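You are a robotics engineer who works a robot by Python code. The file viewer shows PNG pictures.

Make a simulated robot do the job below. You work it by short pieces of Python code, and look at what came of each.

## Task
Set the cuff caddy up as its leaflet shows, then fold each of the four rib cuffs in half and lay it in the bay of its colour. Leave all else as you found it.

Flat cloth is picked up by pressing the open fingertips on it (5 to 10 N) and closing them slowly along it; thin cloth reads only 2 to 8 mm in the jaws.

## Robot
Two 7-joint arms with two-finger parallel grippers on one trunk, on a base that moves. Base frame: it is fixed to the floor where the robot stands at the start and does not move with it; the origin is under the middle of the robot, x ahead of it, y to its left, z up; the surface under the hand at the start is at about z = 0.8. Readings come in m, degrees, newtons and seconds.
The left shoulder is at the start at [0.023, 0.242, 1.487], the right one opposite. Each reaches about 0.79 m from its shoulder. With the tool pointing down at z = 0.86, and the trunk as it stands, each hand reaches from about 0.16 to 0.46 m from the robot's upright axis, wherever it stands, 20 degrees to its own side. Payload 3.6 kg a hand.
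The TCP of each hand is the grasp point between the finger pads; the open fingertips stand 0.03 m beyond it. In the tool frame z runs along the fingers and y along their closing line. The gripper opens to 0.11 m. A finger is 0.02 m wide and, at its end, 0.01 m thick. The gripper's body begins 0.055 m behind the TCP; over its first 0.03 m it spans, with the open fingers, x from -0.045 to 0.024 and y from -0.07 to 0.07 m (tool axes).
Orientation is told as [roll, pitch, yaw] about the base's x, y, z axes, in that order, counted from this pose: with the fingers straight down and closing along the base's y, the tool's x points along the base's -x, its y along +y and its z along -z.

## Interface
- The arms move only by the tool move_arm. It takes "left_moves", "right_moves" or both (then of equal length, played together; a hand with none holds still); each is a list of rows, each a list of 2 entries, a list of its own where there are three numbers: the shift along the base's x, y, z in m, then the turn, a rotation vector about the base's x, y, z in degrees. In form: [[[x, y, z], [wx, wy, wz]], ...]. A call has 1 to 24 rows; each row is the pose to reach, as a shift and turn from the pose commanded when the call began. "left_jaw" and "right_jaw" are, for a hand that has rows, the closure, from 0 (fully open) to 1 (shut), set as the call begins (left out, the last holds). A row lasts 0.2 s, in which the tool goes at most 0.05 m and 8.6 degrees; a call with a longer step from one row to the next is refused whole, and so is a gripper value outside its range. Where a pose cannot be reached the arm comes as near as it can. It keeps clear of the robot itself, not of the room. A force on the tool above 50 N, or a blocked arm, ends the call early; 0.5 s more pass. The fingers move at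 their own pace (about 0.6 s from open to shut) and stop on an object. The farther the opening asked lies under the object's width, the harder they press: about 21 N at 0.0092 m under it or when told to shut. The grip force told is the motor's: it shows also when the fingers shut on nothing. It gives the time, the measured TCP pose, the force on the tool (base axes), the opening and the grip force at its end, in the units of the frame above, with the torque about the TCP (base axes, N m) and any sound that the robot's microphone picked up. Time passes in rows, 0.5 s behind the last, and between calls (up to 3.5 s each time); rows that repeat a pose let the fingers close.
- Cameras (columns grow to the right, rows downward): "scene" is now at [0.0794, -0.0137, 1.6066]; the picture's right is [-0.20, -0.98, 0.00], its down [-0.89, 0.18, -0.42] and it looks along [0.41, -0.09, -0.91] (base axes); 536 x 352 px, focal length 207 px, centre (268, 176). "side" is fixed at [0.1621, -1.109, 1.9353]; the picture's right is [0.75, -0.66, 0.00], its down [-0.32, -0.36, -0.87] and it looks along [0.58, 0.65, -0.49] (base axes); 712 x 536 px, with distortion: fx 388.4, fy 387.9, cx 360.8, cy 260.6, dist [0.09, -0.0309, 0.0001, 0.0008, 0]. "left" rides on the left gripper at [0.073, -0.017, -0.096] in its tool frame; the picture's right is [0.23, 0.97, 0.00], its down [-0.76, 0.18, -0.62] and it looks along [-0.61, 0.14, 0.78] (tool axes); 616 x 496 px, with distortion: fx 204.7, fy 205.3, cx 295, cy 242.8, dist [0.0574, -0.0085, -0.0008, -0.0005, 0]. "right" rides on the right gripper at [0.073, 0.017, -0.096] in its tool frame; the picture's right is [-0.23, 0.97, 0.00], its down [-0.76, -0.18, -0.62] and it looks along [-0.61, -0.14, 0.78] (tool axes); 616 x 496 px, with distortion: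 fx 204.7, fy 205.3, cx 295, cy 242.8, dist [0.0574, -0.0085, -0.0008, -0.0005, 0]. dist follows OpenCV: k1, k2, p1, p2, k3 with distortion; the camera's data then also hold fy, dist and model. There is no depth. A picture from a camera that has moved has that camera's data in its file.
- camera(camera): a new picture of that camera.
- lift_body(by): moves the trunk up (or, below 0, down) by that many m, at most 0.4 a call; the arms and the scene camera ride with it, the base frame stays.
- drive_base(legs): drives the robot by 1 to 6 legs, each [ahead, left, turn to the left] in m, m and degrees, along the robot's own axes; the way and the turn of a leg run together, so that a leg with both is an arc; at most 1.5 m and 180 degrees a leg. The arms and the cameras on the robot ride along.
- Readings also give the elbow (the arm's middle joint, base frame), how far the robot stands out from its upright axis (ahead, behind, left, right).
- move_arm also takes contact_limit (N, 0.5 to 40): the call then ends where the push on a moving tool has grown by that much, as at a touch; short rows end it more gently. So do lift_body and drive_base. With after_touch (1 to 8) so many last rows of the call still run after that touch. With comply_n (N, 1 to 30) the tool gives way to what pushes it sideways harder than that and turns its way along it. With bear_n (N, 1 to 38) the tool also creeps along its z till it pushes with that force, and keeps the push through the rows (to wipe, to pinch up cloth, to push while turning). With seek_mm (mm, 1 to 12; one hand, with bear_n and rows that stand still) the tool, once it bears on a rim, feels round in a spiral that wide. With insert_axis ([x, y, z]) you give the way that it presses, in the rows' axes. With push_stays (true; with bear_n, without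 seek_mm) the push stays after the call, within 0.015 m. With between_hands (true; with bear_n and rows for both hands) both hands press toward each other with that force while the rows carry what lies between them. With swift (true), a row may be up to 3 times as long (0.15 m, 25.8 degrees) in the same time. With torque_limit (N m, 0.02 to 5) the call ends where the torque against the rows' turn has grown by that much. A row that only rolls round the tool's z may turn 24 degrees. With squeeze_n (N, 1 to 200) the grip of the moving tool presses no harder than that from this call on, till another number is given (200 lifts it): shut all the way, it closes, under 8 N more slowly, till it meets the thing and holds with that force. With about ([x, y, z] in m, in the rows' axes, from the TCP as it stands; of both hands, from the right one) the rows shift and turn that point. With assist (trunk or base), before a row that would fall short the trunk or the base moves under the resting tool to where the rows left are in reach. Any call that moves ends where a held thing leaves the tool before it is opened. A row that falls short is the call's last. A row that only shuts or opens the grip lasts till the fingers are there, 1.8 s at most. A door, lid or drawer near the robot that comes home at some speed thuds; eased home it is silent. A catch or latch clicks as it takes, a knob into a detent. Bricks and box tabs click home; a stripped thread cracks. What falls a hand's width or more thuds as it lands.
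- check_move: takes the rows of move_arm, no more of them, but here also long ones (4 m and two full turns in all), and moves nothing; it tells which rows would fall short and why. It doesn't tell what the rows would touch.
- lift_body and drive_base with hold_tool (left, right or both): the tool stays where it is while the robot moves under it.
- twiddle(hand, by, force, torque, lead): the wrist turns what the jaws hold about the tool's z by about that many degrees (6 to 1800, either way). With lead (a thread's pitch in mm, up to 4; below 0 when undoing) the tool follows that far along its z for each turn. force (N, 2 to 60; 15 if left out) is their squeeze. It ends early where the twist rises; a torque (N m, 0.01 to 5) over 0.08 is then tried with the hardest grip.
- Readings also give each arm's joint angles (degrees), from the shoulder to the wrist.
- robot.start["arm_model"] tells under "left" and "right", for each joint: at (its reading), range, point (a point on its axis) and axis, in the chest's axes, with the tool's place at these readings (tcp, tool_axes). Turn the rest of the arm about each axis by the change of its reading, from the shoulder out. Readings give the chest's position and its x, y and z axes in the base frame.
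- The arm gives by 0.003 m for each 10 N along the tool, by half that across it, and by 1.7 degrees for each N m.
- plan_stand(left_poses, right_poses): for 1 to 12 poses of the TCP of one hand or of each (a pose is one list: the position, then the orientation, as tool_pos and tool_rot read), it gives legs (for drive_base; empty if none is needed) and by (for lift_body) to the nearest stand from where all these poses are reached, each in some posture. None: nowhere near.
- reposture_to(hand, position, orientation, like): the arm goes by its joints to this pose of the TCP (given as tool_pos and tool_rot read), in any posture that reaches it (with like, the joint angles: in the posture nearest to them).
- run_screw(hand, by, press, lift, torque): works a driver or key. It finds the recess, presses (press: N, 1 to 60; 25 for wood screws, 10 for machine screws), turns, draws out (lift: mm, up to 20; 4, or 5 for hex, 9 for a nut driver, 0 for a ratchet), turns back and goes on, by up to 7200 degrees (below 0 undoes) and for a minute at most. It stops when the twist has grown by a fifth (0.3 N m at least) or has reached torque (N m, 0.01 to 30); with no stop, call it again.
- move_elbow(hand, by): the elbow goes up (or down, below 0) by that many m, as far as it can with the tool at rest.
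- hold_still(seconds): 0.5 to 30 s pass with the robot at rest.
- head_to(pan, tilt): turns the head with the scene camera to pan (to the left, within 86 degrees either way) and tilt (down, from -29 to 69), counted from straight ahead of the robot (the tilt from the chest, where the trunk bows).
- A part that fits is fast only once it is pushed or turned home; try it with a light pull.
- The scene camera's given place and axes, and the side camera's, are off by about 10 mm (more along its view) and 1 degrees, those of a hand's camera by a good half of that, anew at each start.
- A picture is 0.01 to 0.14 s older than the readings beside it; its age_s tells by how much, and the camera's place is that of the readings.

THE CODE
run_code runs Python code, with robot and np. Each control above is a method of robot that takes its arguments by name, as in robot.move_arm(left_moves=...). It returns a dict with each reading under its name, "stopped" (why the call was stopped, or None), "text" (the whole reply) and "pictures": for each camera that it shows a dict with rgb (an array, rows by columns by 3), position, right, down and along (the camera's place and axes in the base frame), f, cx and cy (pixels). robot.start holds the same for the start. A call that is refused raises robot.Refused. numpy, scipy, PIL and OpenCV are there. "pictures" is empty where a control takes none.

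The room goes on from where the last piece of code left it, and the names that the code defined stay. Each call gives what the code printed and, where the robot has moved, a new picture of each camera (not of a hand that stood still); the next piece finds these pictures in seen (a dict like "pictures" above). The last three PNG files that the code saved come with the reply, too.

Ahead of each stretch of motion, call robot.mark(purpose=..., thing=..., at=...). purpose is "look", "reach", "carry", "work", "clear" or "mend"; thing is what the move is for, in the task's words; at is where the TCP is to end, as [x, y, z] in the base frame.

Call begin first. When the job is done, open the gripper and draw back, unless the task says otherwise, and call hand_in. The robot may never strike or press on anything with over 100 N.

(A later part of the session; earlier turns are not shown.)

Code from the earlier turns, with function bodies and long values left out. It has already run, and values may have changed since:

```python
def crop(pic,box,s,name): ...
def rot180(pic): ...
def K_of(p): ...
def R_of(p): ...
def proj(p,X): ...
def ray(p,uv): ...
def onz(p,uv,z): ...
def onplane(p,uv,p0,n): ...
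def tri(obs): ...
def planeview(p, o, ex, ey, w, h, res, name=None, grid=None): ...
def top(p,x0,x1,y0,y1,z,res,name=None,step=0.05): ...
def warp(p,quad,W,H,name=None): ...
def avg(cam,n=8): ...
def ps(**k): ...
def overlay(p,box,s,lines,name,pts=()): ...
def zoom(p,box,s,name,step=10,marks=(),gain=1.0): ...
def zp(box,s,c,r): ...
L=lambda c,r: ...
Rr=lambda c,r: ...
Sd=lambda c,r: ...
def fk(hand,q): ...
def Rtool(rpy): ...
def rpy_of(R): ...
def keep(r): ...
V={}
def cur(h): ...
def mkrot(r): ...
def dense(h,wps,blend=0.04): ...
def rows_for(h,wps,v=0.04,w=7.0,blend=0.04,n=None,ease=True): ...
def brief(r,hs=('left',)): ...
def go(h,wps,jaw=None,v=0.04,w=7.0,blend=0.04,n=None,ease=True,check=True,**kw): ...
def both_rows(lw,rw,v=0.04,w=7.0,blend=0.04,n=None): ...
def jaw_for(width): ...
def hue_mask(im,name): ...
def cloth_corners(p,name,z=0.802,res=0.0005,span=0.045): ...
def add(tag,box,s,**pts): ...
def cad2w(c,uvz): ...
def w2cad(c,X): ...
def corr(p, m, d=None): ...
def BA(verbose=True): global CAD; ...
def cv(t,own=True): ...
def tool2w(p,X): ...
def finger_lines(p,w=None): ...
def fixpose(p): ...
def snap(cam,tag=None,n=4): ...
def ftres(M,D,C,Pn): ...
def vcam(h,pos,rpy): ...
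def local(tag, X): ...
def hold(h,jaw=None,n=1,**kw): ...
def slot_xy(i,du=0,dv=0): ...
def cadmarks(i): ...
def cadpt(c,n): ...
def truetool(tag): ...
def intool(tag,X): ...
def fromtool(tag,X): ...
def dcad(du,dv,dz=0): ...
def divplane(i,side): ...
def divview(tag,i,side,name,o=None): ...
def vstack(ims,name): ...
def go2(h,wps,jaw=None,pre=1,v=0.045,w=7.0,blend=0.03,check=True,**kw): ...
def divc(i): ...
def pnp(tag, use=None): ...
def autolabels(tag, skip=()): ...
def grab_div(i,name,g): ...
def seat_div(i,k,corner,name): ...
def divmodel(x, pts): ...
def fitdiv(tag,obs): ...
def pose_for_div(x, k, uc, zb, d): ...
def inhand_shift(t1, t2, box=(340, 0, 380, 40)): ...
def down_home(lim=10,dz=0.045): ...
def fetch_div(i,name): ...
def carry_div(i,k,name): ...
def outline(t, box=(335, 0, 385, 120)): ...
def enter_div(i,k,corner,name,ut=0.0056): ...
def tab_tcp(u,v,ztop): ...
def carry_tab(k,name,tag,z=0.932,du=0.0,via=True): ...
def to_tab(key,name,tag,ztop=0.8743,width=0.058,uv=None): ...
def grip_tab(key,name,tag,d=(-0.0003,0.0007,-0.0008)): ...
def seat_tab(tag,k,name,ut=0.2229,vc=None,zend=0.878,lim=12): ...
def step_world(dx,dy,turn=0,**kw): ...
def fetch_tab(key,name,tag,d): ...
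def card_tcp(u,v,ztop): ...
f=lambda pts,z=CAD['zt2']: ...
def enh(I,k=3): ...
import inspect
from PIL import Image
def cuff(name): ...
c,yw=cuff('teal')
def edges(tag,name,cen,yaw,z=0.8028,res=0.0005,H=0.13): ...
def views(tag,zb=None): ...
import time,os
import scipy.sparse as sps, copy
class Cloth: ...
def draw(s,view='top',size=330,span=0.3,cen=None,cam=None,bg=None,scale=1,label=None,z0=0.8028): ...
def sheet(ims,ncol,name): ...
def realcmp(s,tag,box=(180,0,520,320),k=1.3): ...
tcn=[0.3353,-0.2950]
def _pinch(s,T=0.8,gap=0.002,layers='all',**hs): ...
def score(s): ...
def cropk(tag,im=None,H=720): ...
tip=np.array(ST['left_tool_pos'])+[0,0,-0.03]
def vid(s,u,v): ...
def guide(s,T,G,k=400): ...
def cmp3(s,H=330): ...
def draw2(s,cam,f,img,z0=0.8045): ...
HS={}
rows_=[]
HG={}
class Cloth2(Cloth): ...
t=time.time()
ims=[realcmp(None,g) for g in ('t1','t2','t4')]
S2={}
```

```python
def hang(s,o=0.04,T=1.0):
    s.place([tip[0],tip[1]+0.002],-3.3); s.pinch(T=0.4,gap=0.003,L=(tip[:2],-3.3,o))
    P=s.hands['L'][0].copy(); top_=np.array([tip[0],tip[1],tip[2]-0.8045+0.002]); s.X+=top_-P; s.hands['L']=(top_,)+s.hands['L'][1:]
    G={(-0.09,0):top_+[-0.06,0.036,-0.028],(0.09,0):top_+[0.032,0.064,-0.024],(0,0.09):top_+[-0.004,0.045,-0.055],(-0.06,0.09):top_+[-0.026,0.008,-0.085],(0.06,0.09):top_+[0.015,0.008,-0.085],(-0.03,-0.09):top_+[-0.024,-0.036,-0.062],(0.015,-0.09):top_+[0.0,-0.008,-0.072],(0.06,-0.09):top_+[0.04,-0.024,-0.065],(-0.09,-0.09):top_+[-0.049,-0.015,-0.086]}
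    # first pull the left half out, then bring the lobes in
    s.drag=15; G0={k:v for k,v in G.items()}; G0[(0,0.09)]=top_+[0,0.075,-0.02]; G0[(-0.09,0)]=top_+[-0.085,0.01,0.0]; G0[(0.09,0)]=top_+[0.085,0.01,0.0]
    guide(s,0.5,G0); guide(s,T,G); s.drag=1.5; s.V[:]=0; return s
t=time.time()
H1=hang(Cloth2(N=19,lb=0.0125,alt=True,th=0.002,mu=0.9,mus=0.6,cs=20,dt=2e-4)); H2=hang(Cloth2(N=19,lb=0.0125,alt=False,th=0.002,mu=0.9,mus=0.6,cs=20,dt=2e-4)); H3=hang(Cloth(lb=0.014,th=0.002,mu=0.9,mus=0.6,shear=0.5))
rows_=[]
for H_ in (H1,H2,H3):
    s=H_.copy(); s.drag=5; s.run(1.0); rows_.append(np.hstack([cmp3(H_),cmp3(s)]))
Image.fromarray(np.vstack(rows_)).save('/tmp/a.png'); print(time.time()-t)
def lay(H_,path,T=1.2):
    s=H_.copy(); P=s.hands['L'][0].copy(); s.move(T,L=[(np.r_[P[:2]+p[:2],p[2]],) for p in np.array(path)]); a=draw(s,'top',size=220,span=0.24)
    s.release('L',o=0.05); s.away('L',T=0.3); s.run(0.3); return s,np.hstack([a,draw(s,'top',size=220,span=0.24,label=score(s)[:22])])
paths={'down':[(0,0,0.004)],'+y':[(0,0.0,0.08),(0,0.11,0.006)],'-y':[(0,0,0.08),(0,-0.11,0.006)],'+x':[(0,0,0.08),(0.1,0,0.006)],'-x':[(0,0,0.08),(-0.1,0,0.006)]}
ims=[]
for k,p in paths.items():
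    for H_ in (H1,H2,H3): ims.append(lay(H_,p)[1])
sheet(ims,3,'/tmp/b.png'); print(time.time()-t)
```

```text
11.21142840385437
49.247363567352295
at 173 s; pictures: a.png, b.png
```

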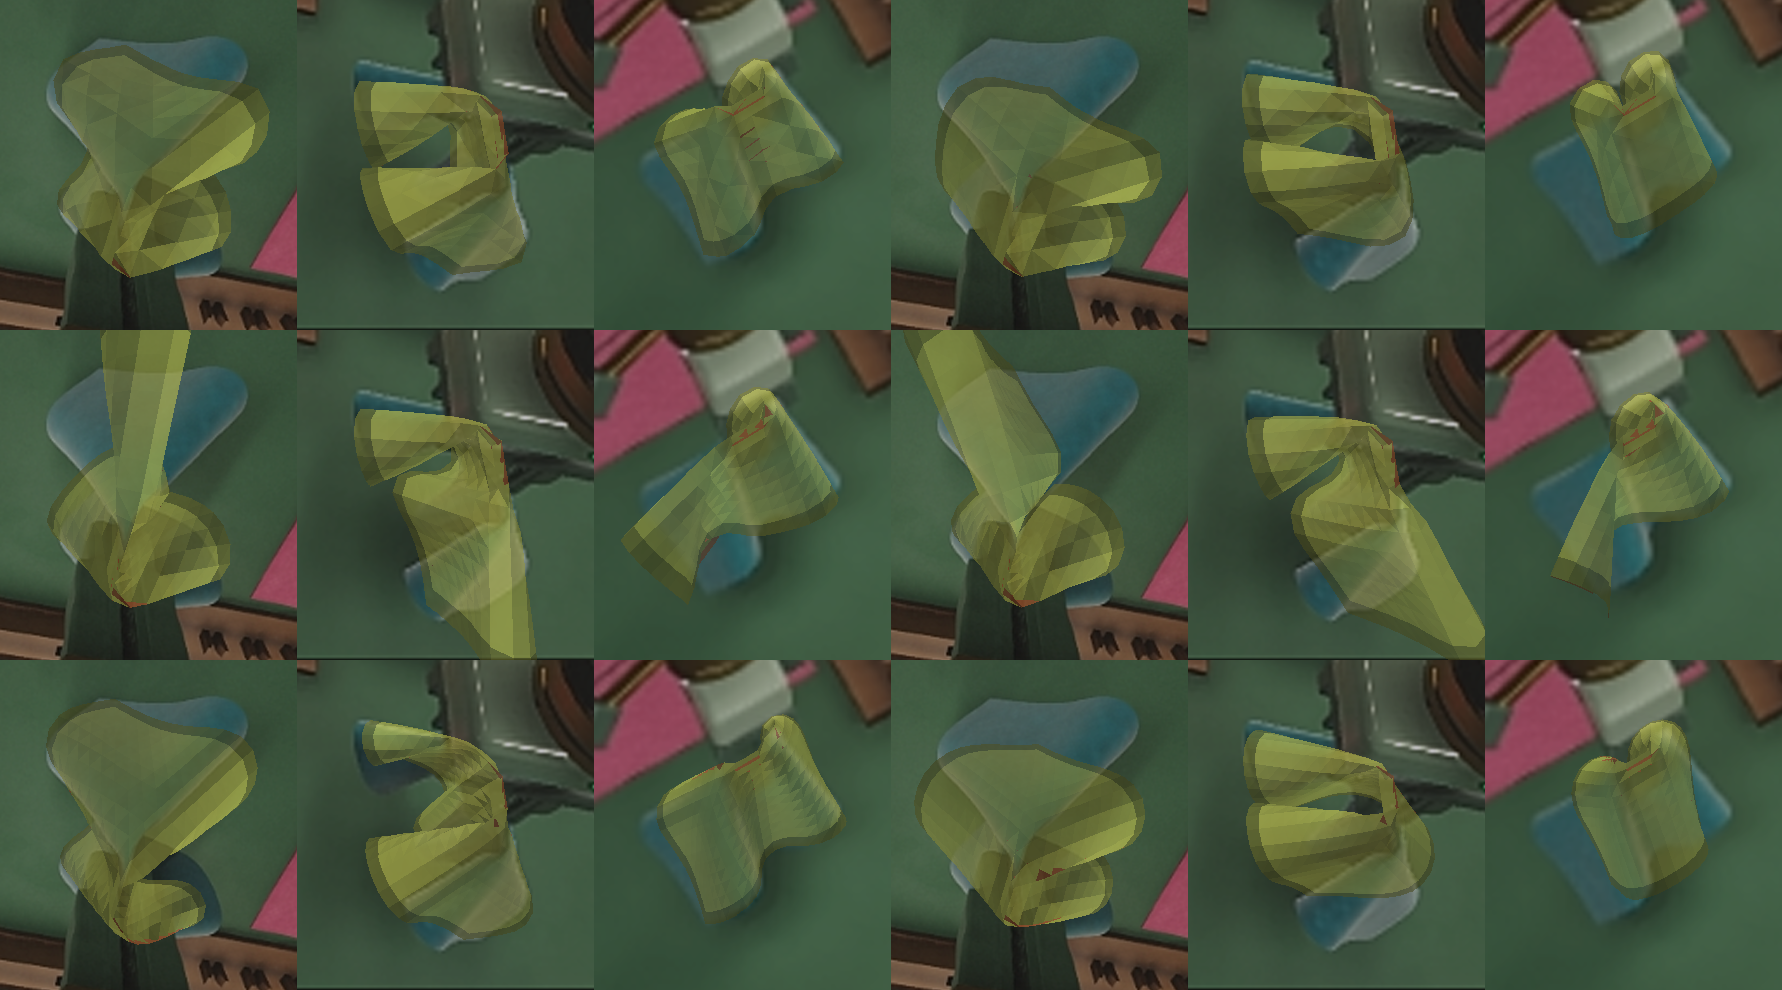

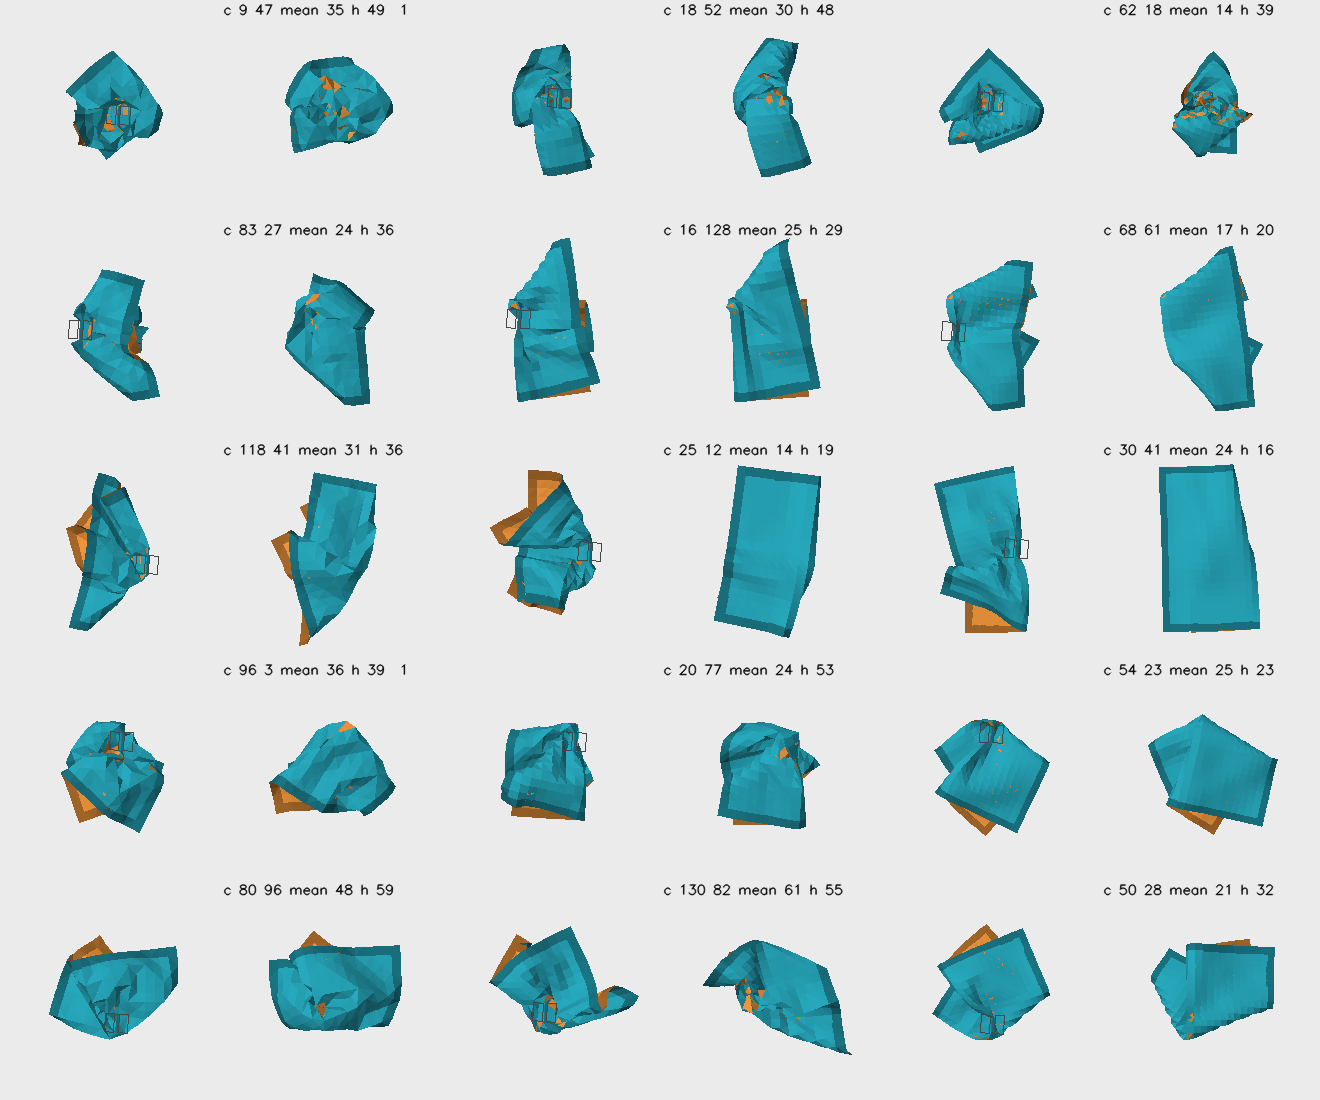

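```python
src=inspect.getsource(_pinch).replace("np.abs(q[:,0])<0.0105","np.abs(q[:,0])<getattr(s,'pw',0.0105)").replace("nb=int(T/s.dt/16)","nb=int(T/0.004)").replace("s.run(16*s.dt,","s.run(0.004,")
exec(src); Cloth.pinch=_pinch
t=time.time(); ims=[realcmp(None,g) for g in ('t1','t2','t4')]; S3={}
for j,mk in enumerate((lambda:Cloth2(N=19,lb=0.0125,alt=True,th=0.002,mu=1.0,mus=0.6,cs=20,dt=2e-4),lambda:Cloth2(N=19,lb=0.0145,alt=True,th=0.002,mu=1.2,mus=0.6,cs=14,dt=2.5e-4),lambda:Cloth(lb=0.015,th=0.002,mu=1.2,mus=0.6,shear=0.5))):
    s=mk().place([tcn[0],tcn[1]+0.001],-3.3); s.pw=0.004; s.pinch(T=1.2,gap=0.003,L=(tcn,-3.3,0.052)); s.run(0.2); ims.append(realcmp(s,'t1'))
    P=s.hands['L'][0]; s.move(0.9,L=[(P+[0,0,0.0375],)]); s.run(0.3); ims.append(realcmp(s,'t2'))
    s.move(1.1,L=[(P+[0.005,0.0055,0.1047],)]); s.run(1.5); ims.append(realcmp(s,'t4')); S3[j]=s
sheet(ims,3,'/tmp/a.png'); print(time.time()-t)
a=V['t1']['rgb'].astype(np.uint8)[30:260,270:420]; b=V['t2']['rgb'].astype(np.uint8)[30:260,270:420]
Image.fromarray(np.hstack([a,b])).resize((1500,1150),Image.BICUBIC).save('/tmp/b.png')
```

```text
19.370676040649414
at 173 s; pictures: a.png, b.png
```

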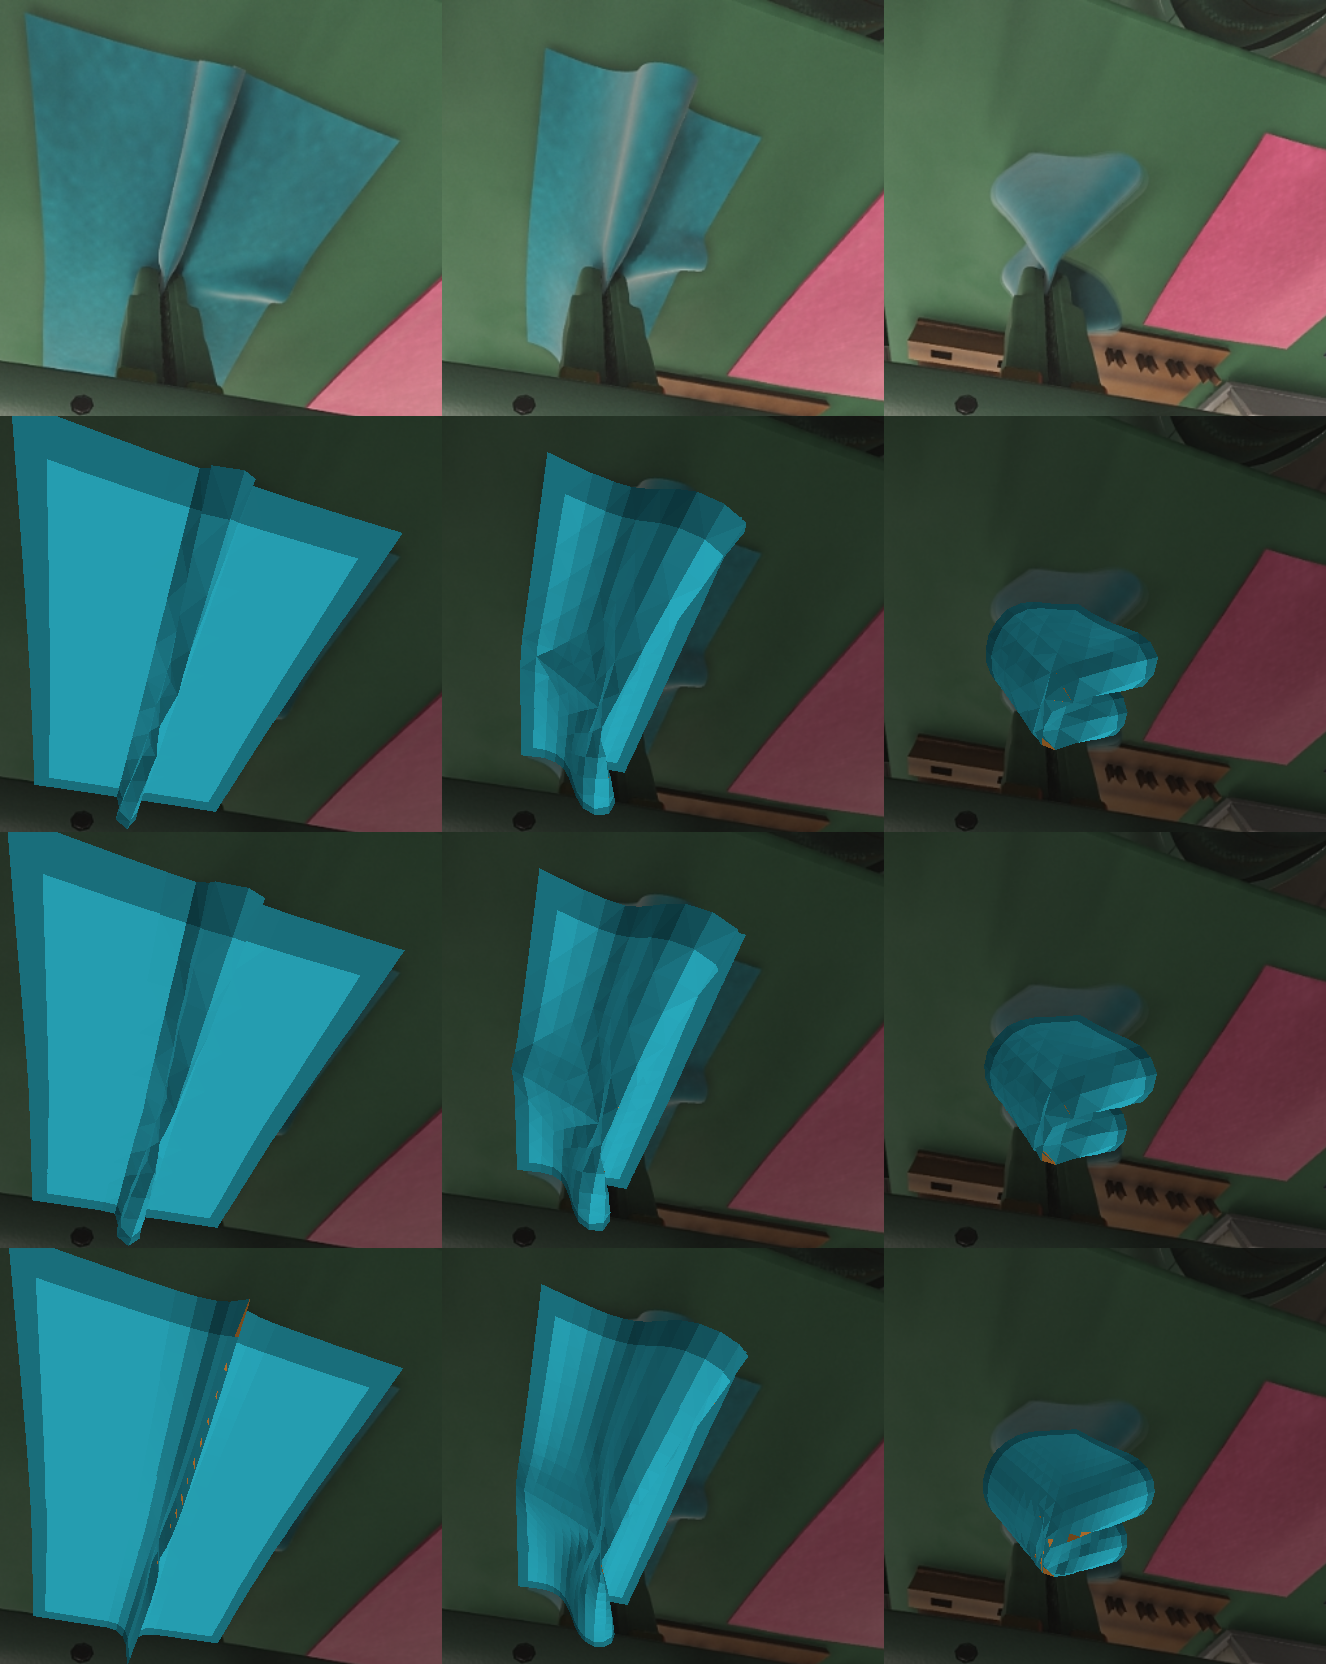

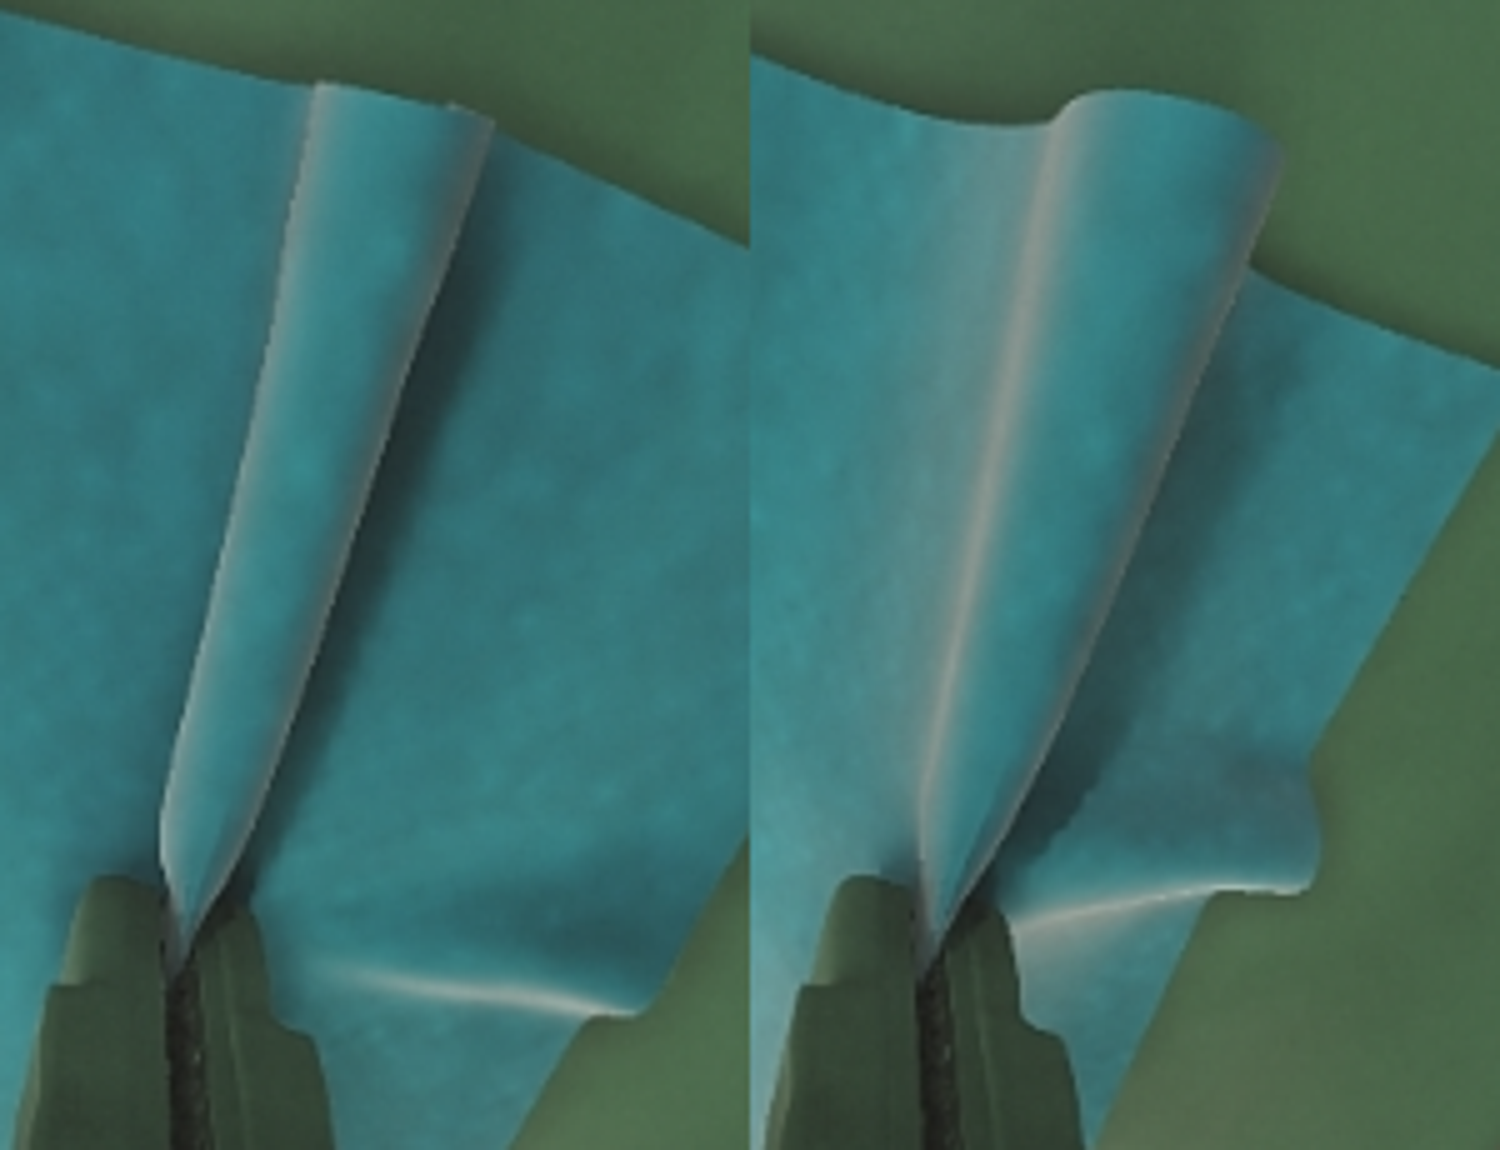

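```python
MK={'A':lambda:Cloth(lb=0.011,th=0.002,mu=1.0,mus=0.8,shear=0.5),'B':lambda:Cloth2(N=21,lb=0.011,alt=True,th=0.002,mu=1.0,mus=0.8,cs=16,dt=2e-4),'C':lambda:Cloth2(N=21,lb=0.0135,alt=True,th=0.002,mu=1.0,mus=0.8,cs=16,dt=2e-4)}
def fold1(s,H,y0=-0.073,o=0.024,y1=0.062,z1=0.012,T=2.0,roll=0,ims=None,lab=''):
    s.pinch(T=0.4,gap=0.003,L=([0,y0],0,o))
    a=np.linspace(0,np.pi,11)[1:]; wps=[([0,y0+(y1-y0)*(1-np.cos(u))/2,0.002+H*np.sin(u)+z1*u/np.pi],[roll*u/np.pi,0,0]) for u in a]
    D=lambda v,l=None:ims.append(draw(s,v,cen=[0,0,0],span=0.24,size=220,label=l))
    s.move(T/2,L=wps[:5]); D('iso',lab); s.move(T/2,L=wps[5:]); D('top'); s.release('L'); s.away('L',T=0.3); s.run(0.3); D('top',score(s)); return s
t=time.time(); ims=[]; FB={}
for k,mk in MK.items():
    for H in (0.02,0.04,0.06,0.08): FB[k,H]=fold1(mk(),H,ims=ims,lab='%s H %.3f'%(k,H))
sheet(ims,6,'/tmp/a.png'); print(time.time()-t)
```

```text
46.00648760795593
at 173 s; pictures: a.png
```

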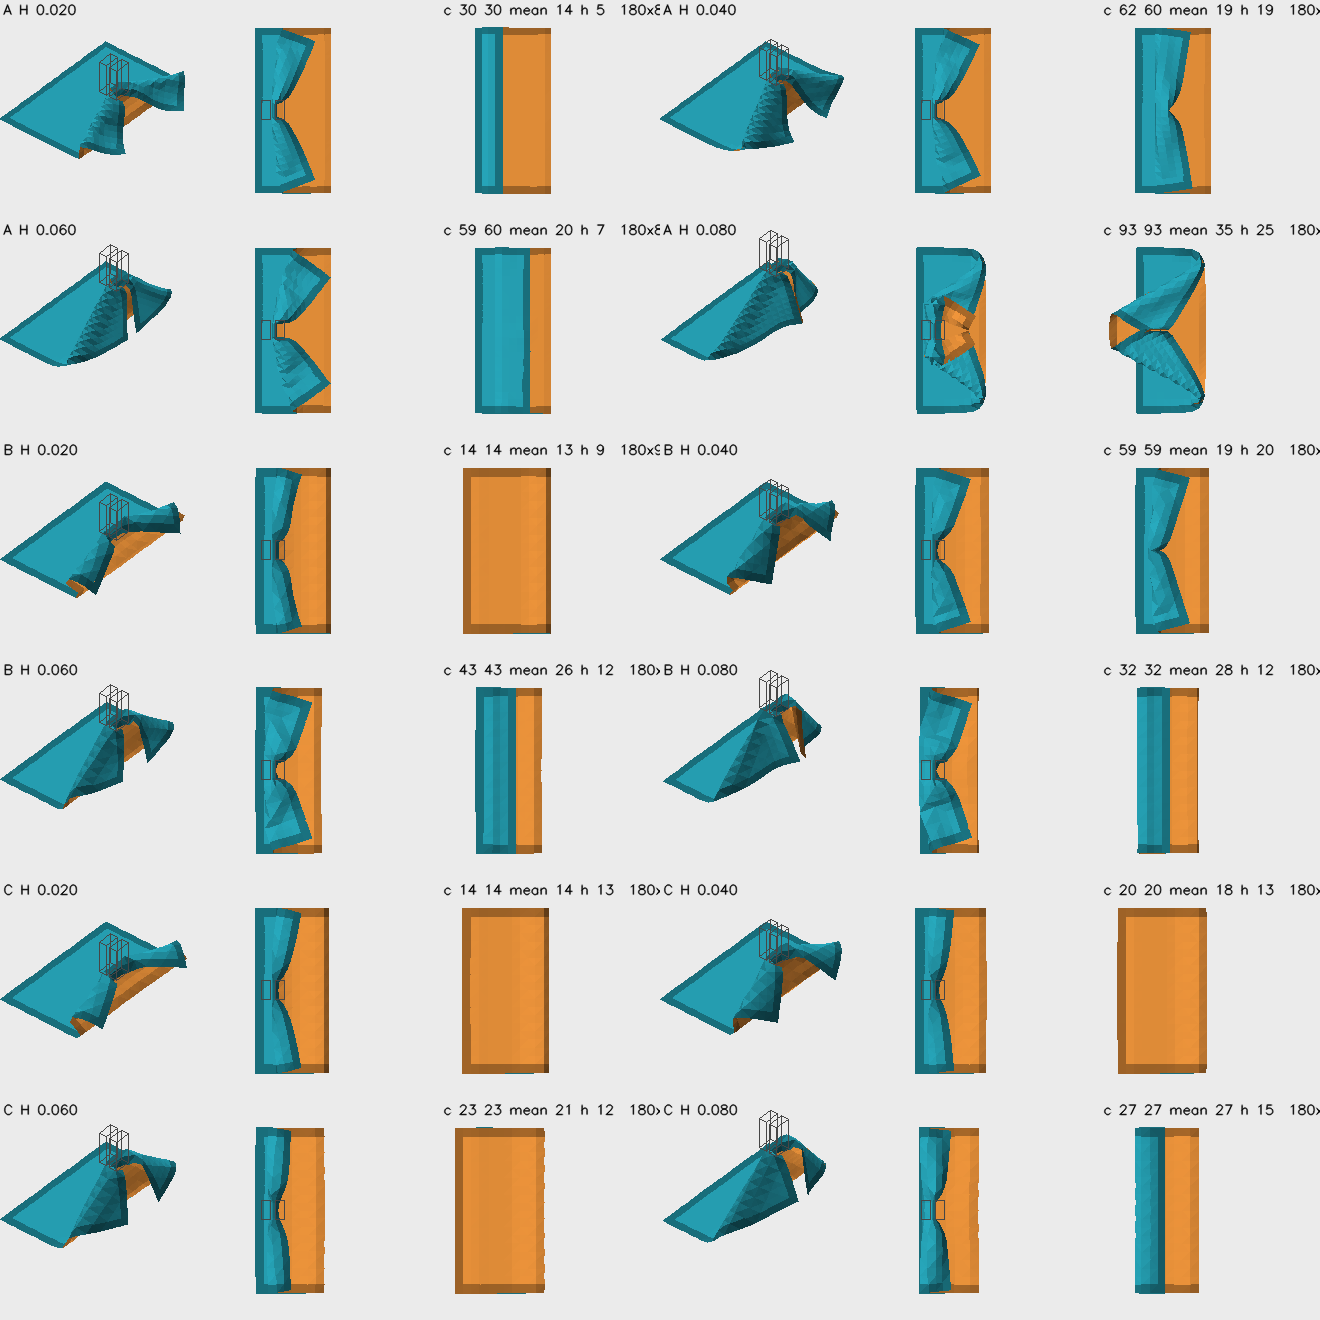

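```python
def hang2(s,o=0.036):
    s.place([tip[0],tip[1]+0.002],-3.3); s.pw=0.005; s.pinch(T=0.4,gap=0.003,L=(tip[:2],-3.3,o))
    P=s.hands['L'][0].copy(); top_=np.array([tip[0],tip[1],tip[2]-0.8045+0.002]); s.X+=top_-P; s.hands['L']=(top_,)+s.hands['L'][1:]
    G={(-0.09,0):top_+[-0.06,0.036,-0.028],(0.09,0):top_+[0.032,0.064,-0.024],(-0.01,0.09):top_+[-0.016,0.045,-0.06],(-0.075,0.09):top_+[-0.04,0.008,-0.085],(0.07,0.09):top_+[0.015,0.01,-0.085],(-0.03,-0.09):top_+[-0.024,-0.036,-0.062],(0.015,-0.09):top_+[0.0,-0.008,-0.072],(0.06,-0.09):top_+[0.04,-0.024,-0.065],(-0.09,-0.09):top_+[-0.049,-0.015,-0.086]}
    s.drag=15; G0=dict(G); G0[(-0.01,0.09)]=top_+[-0.005,0.075,0.02]; G0[(-0.09,0)]=top_+[-0.08,0.015,-0.03]; G0[(0.09,0)]=top_+[0.08,0.015,-0.03]
    G0[(-0.075,0.09)]=top_+[-0.04,0.05,-0.06]; G0[(0.07,0.09)]=top_+[0.04,0.05,-0.06]
    guide(s,0.7,G0,k=700); guide(s,0.8,G,k=700); s.drag=1.5; s.V[:]=0; return s
t=time.time(); HH={k:hang2(mk()) for k,mk in MK.items()}; rows_=[]
for k,H_ in HH.items():
    s=H_.copy(); s.drag=5; s.run(1.0); rows_.append(np.hstack([cmp3(H_),cmp3(s)]))
Image.fromarray(np.vstack(rows_)).save('/tmp/a.png'); print(time.time()-t)
def lay(H_,path,T=1.3):
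    s=H_.copy(); P=s.hands['L'][0].copy(); s.move(T,L=[(np.r_[P[:2]+p[:2],p[2]],[p[3],0,-3.3]) for p in np.array(path)]); a=draw(s,'top',size=220,span=0.24)
    s.release('L',o=0.03); s.away('L',T=0.3,d=(0,-0.04,0.04)); s.run(0.3); return s,np.hstack([a,draw(s,'top',size=220,span=0.24,label=score(s)[:22])])
paths=[[(0,0,0.085,0),(0,-0.10,0.006,0)],[(0,0,0.085,10),(0,-0.10,0.012,45)],[(0,0,0.085,0),(0,-0.07,0.04,0),(0,-0.14,0.03,0),(0,-0.15,0.008,0)],[(0,0,0.085,0),(0,-0.10,0.04,45),(0,-0.07,0.012,45)],[(0,0,0.085,0),(0,-0.08,0.045,0),(0,-0.03,0.03,0),(0,-0.10,0.008,0)]]
ims=[]; LS={}
for j,p in enumerate(paths):
    for k,H_ in HH.items(): LS[j,k],im=lay(H_,p); ims.append(im)
sheet(ims,3,'/tmp/b.png'); print(time.time()-t)
```

```text
13.248856782913208
59.81028628349304
at 173 s; pictures: a.png, b.png
```

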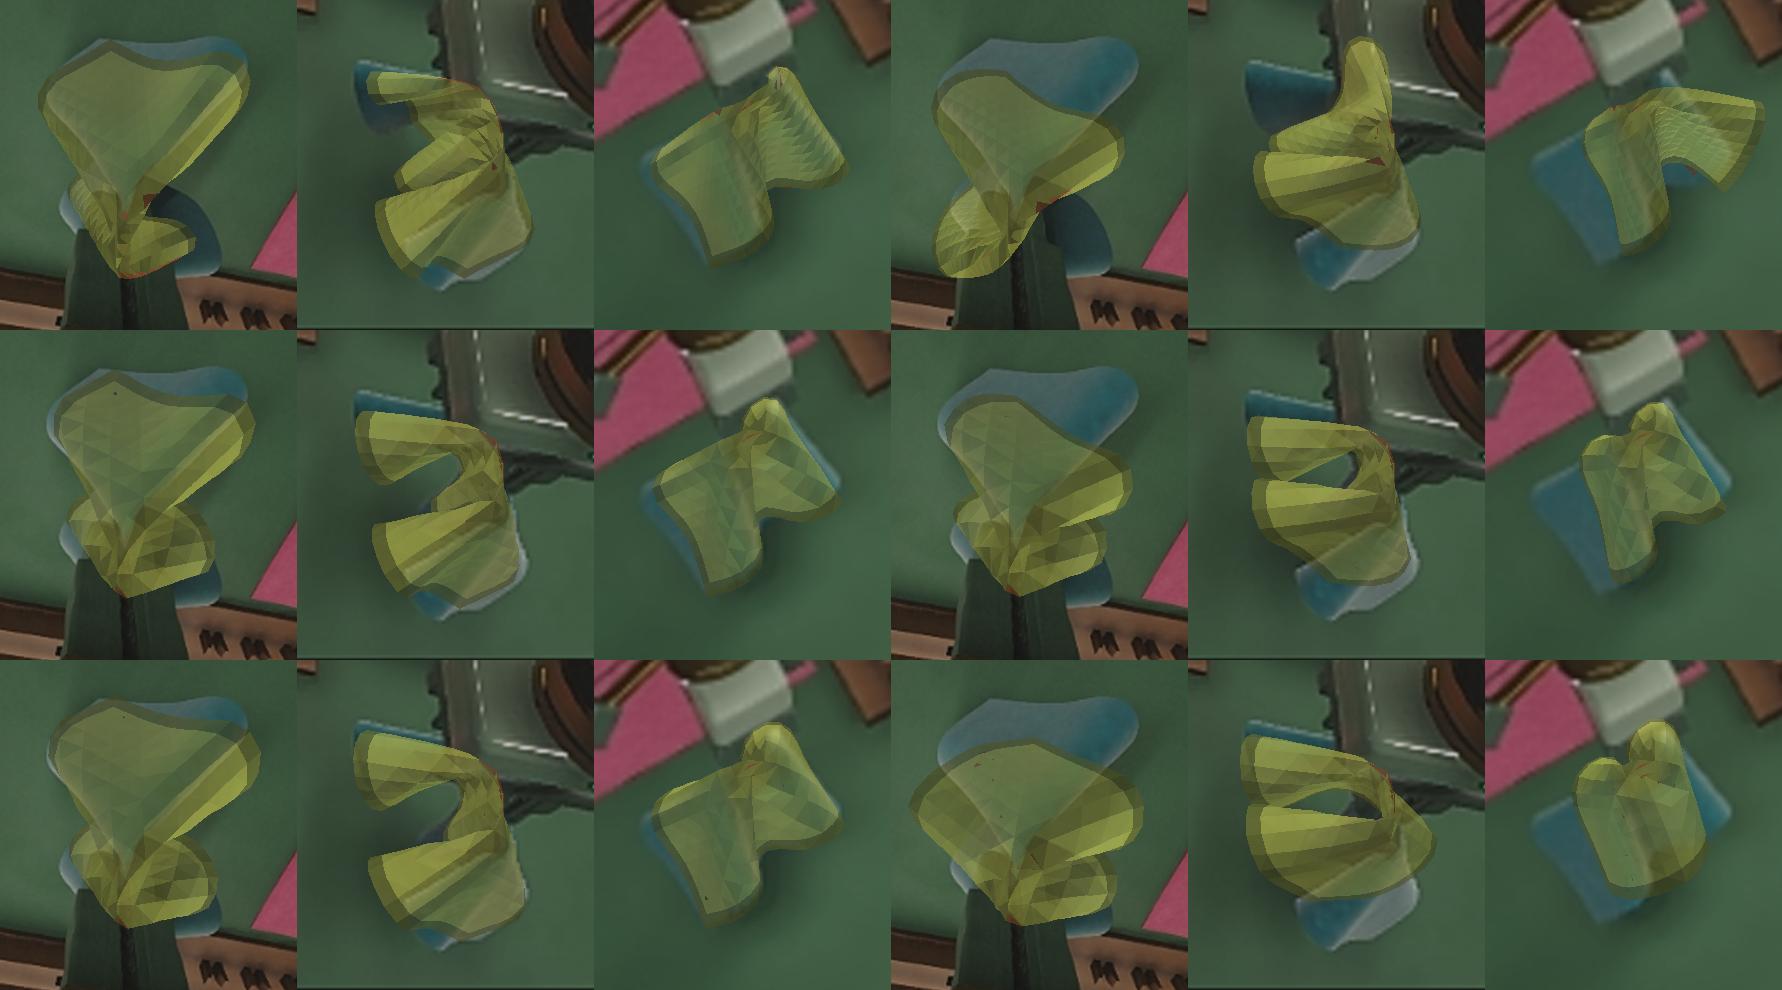

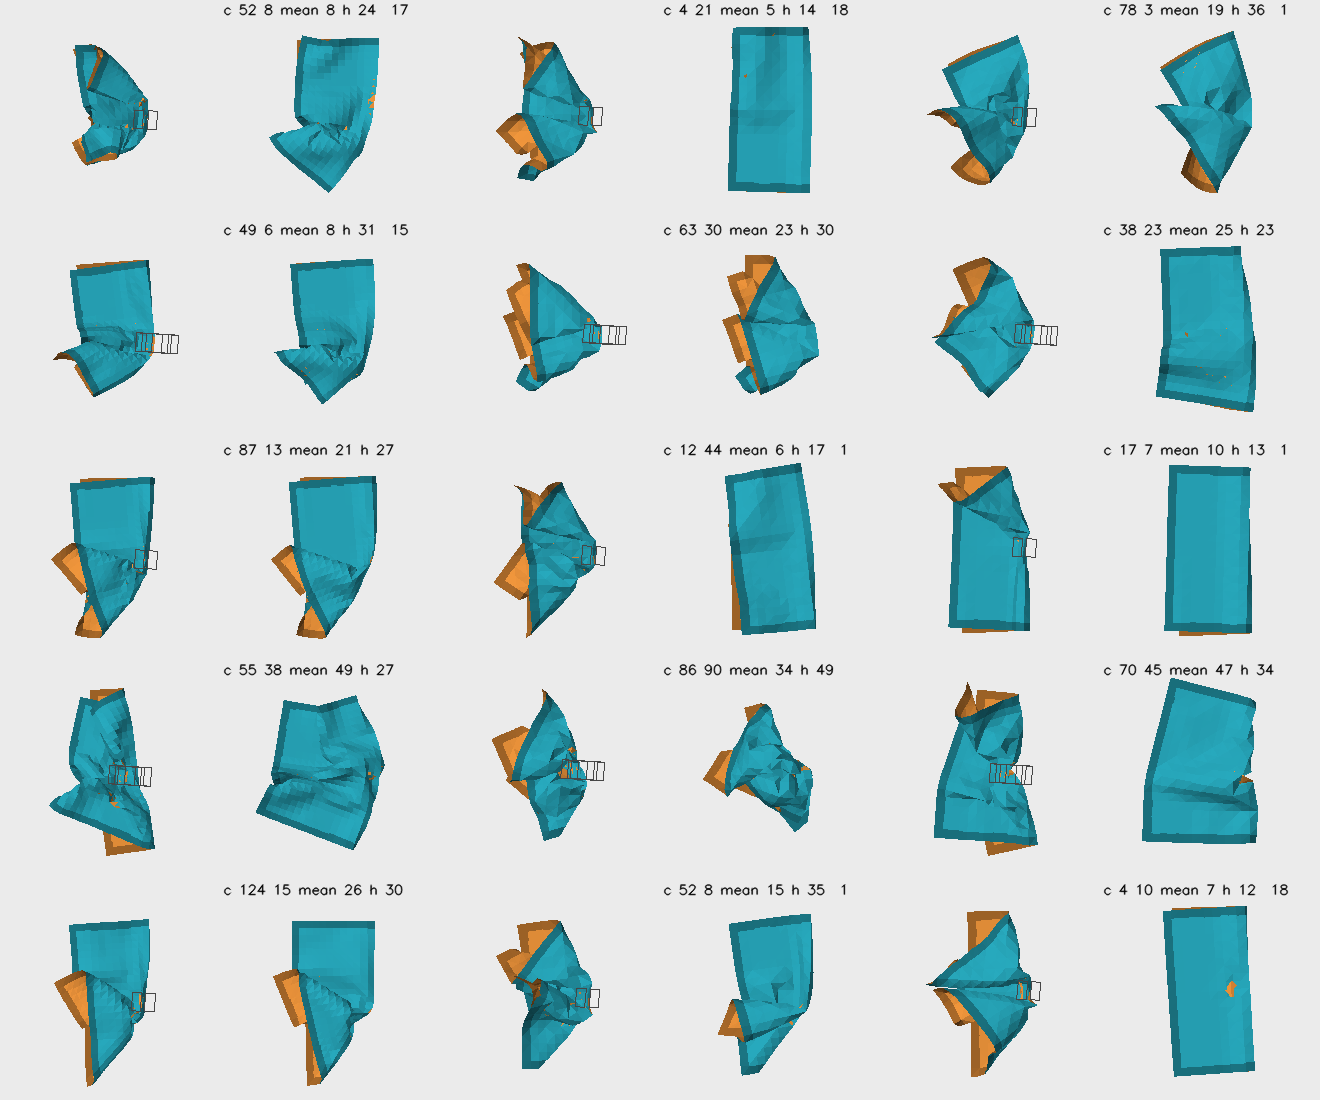

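```python
p1,_=cur('left'); ZT=0.8345   # TCP height with the fingertips on one layer of cloth
a=np.radians(yw); ey_=np.array([-np.sin(a),np.cos(a),0])
robot.mark(purpose='mend',thing='teal rib cuff (lay it down doubled after it drooped)',at=[0.337,-0.352,ZT+0.009])
W=lambda dy,z:(np.r_[(p1+dy*ey_)[:2],ZT+z],[0,0,yw])
r=go('left',[W(0.05,0.106),W(0.085,0.104),W(0.08,0.085),W(0.012,0.04),W(-0.052,0.03),W(-0.063,0.009)],v=0.0155,blend=0.02)
views('t6')
```

```text
left pos [0.3368, -0.3525, 0.8433] rot [-0.1, 0.5, -2.8] F [0.0, 0.0, 0.3] T [0.03, 0.01, 0.0] w 0.0028 gf 20.9 q [67.0, -3.3, -82.7, 82.8, 96.3, -115.2, 148.5] elb [0.4288, -0.077, 1.0279]
t 176.8 stopped None chest [0.0836, -0.1016, 1.1889] ["left joints allow a turn about the tool's z of: [320.0, -20.0]"]
at 177 s; pictures: scene, left, side, a.png, b.png
```

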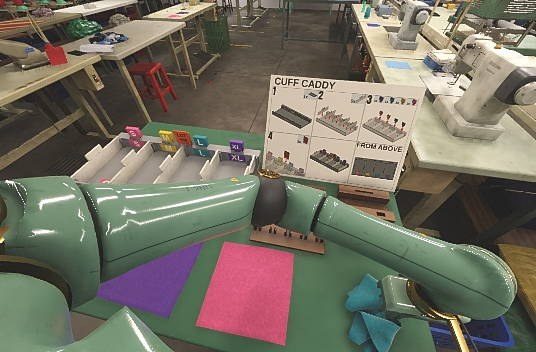

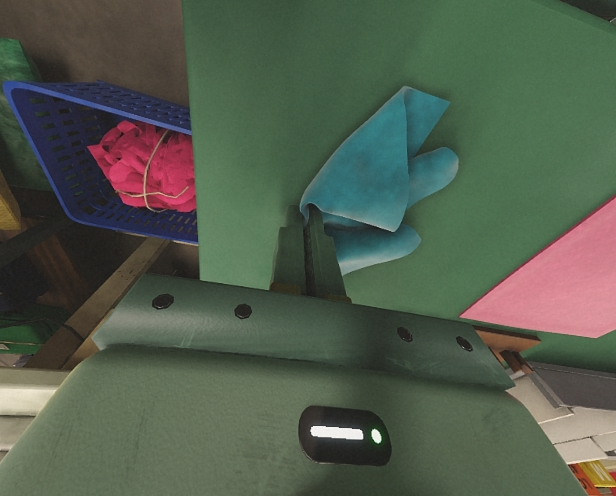

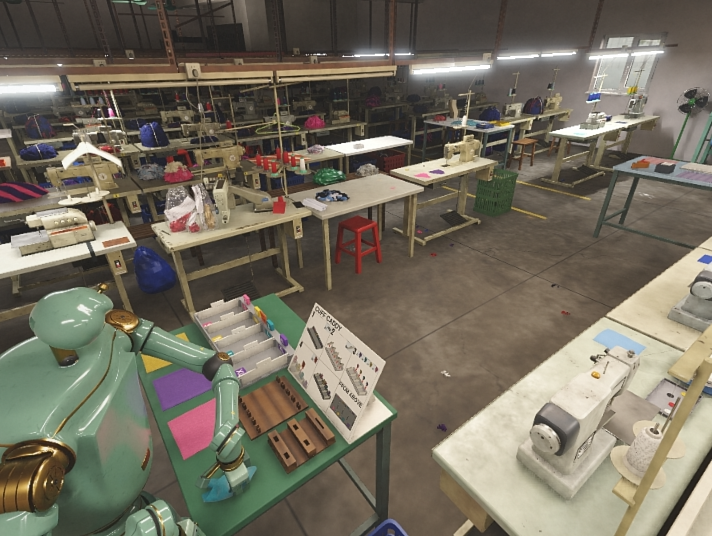

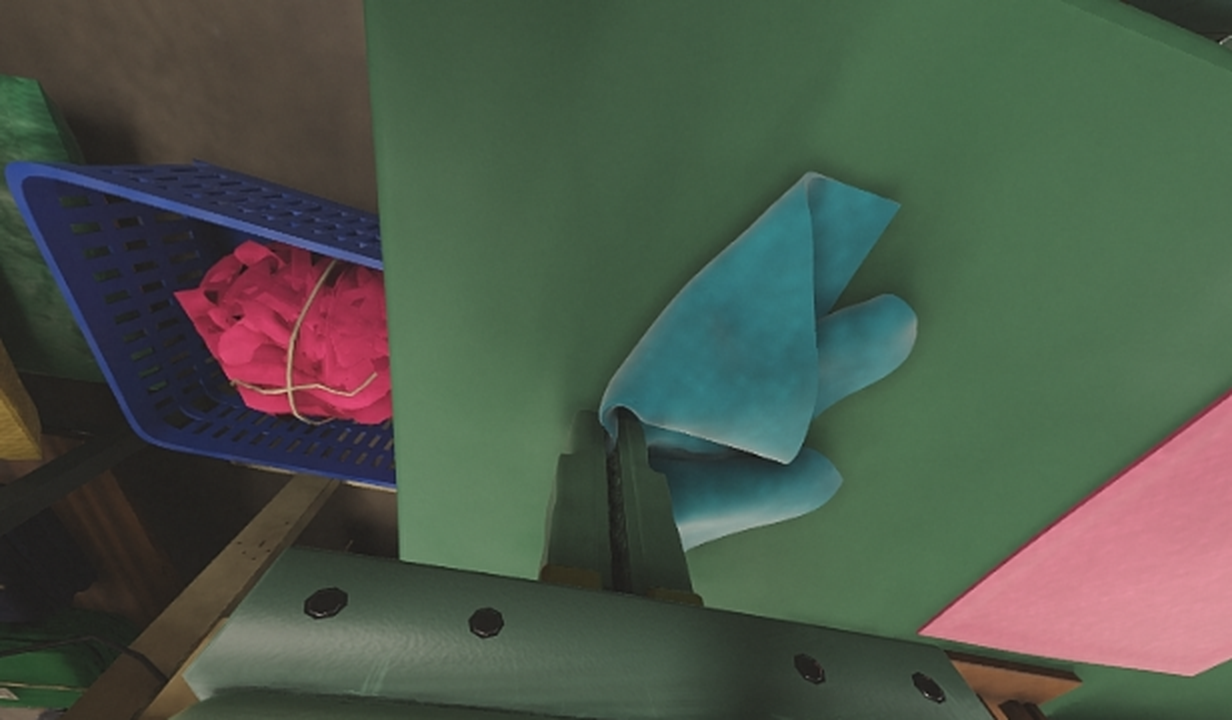

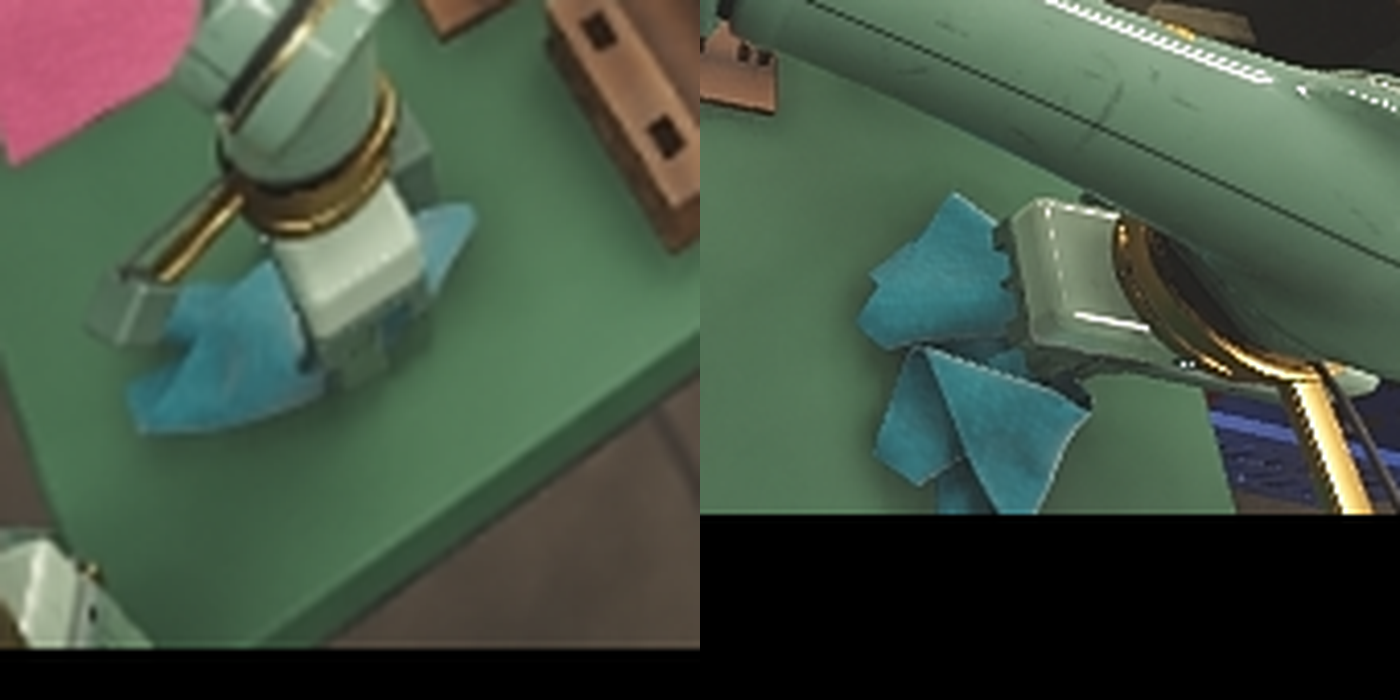

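```python
p1,_=cur('left')
robot.mark(purpose='clear',thing='teal rib cuff',at=[0.345,-0.345,0.90])
r=go2('left',[(p1+[0.004,-0.014,0.014],None),(p1+[0.008,-0.012,0.04],None),([0.35,-0.335,0.90],None)],jaw=jaw_for(0.03),pre=1,v=0.018,blend=0.015)
views('t7')
def tv(tag,cen,H=0.13,z=0.804,res=0.0003,name='/tmp/c.png',step=0.02):
    I=top(cv(tag,False),cen[0]-H,cen[0]+H,cen[1]-H,cen[1]+H,z,res,None,step=step); 
    if name: I.save(name)
    return I
tv('t7',[0.335,-0.31])
```

```text
left pos [0.35, -0.3349, 0.9008] rot [-0.3, 0.3, -2.9] F [-0.1, -0.3, -0.3] T [0.05, -0.02, 0.0] w 0.0298 gf 0.2 q [74.7, 1.2, -81.9, 91.7, 107.5, -120.1, 155.6] elb [0.46, -0.0669, 1.0651]
t 178.9 stopped None chest [0.0837, -0.1016, 1.1889] ["left joints allow a turn about the tool's z of: [340.0, -20.0]"]
at 179 s; pictures: scene, left, side, a.png, b.png, c.png
```

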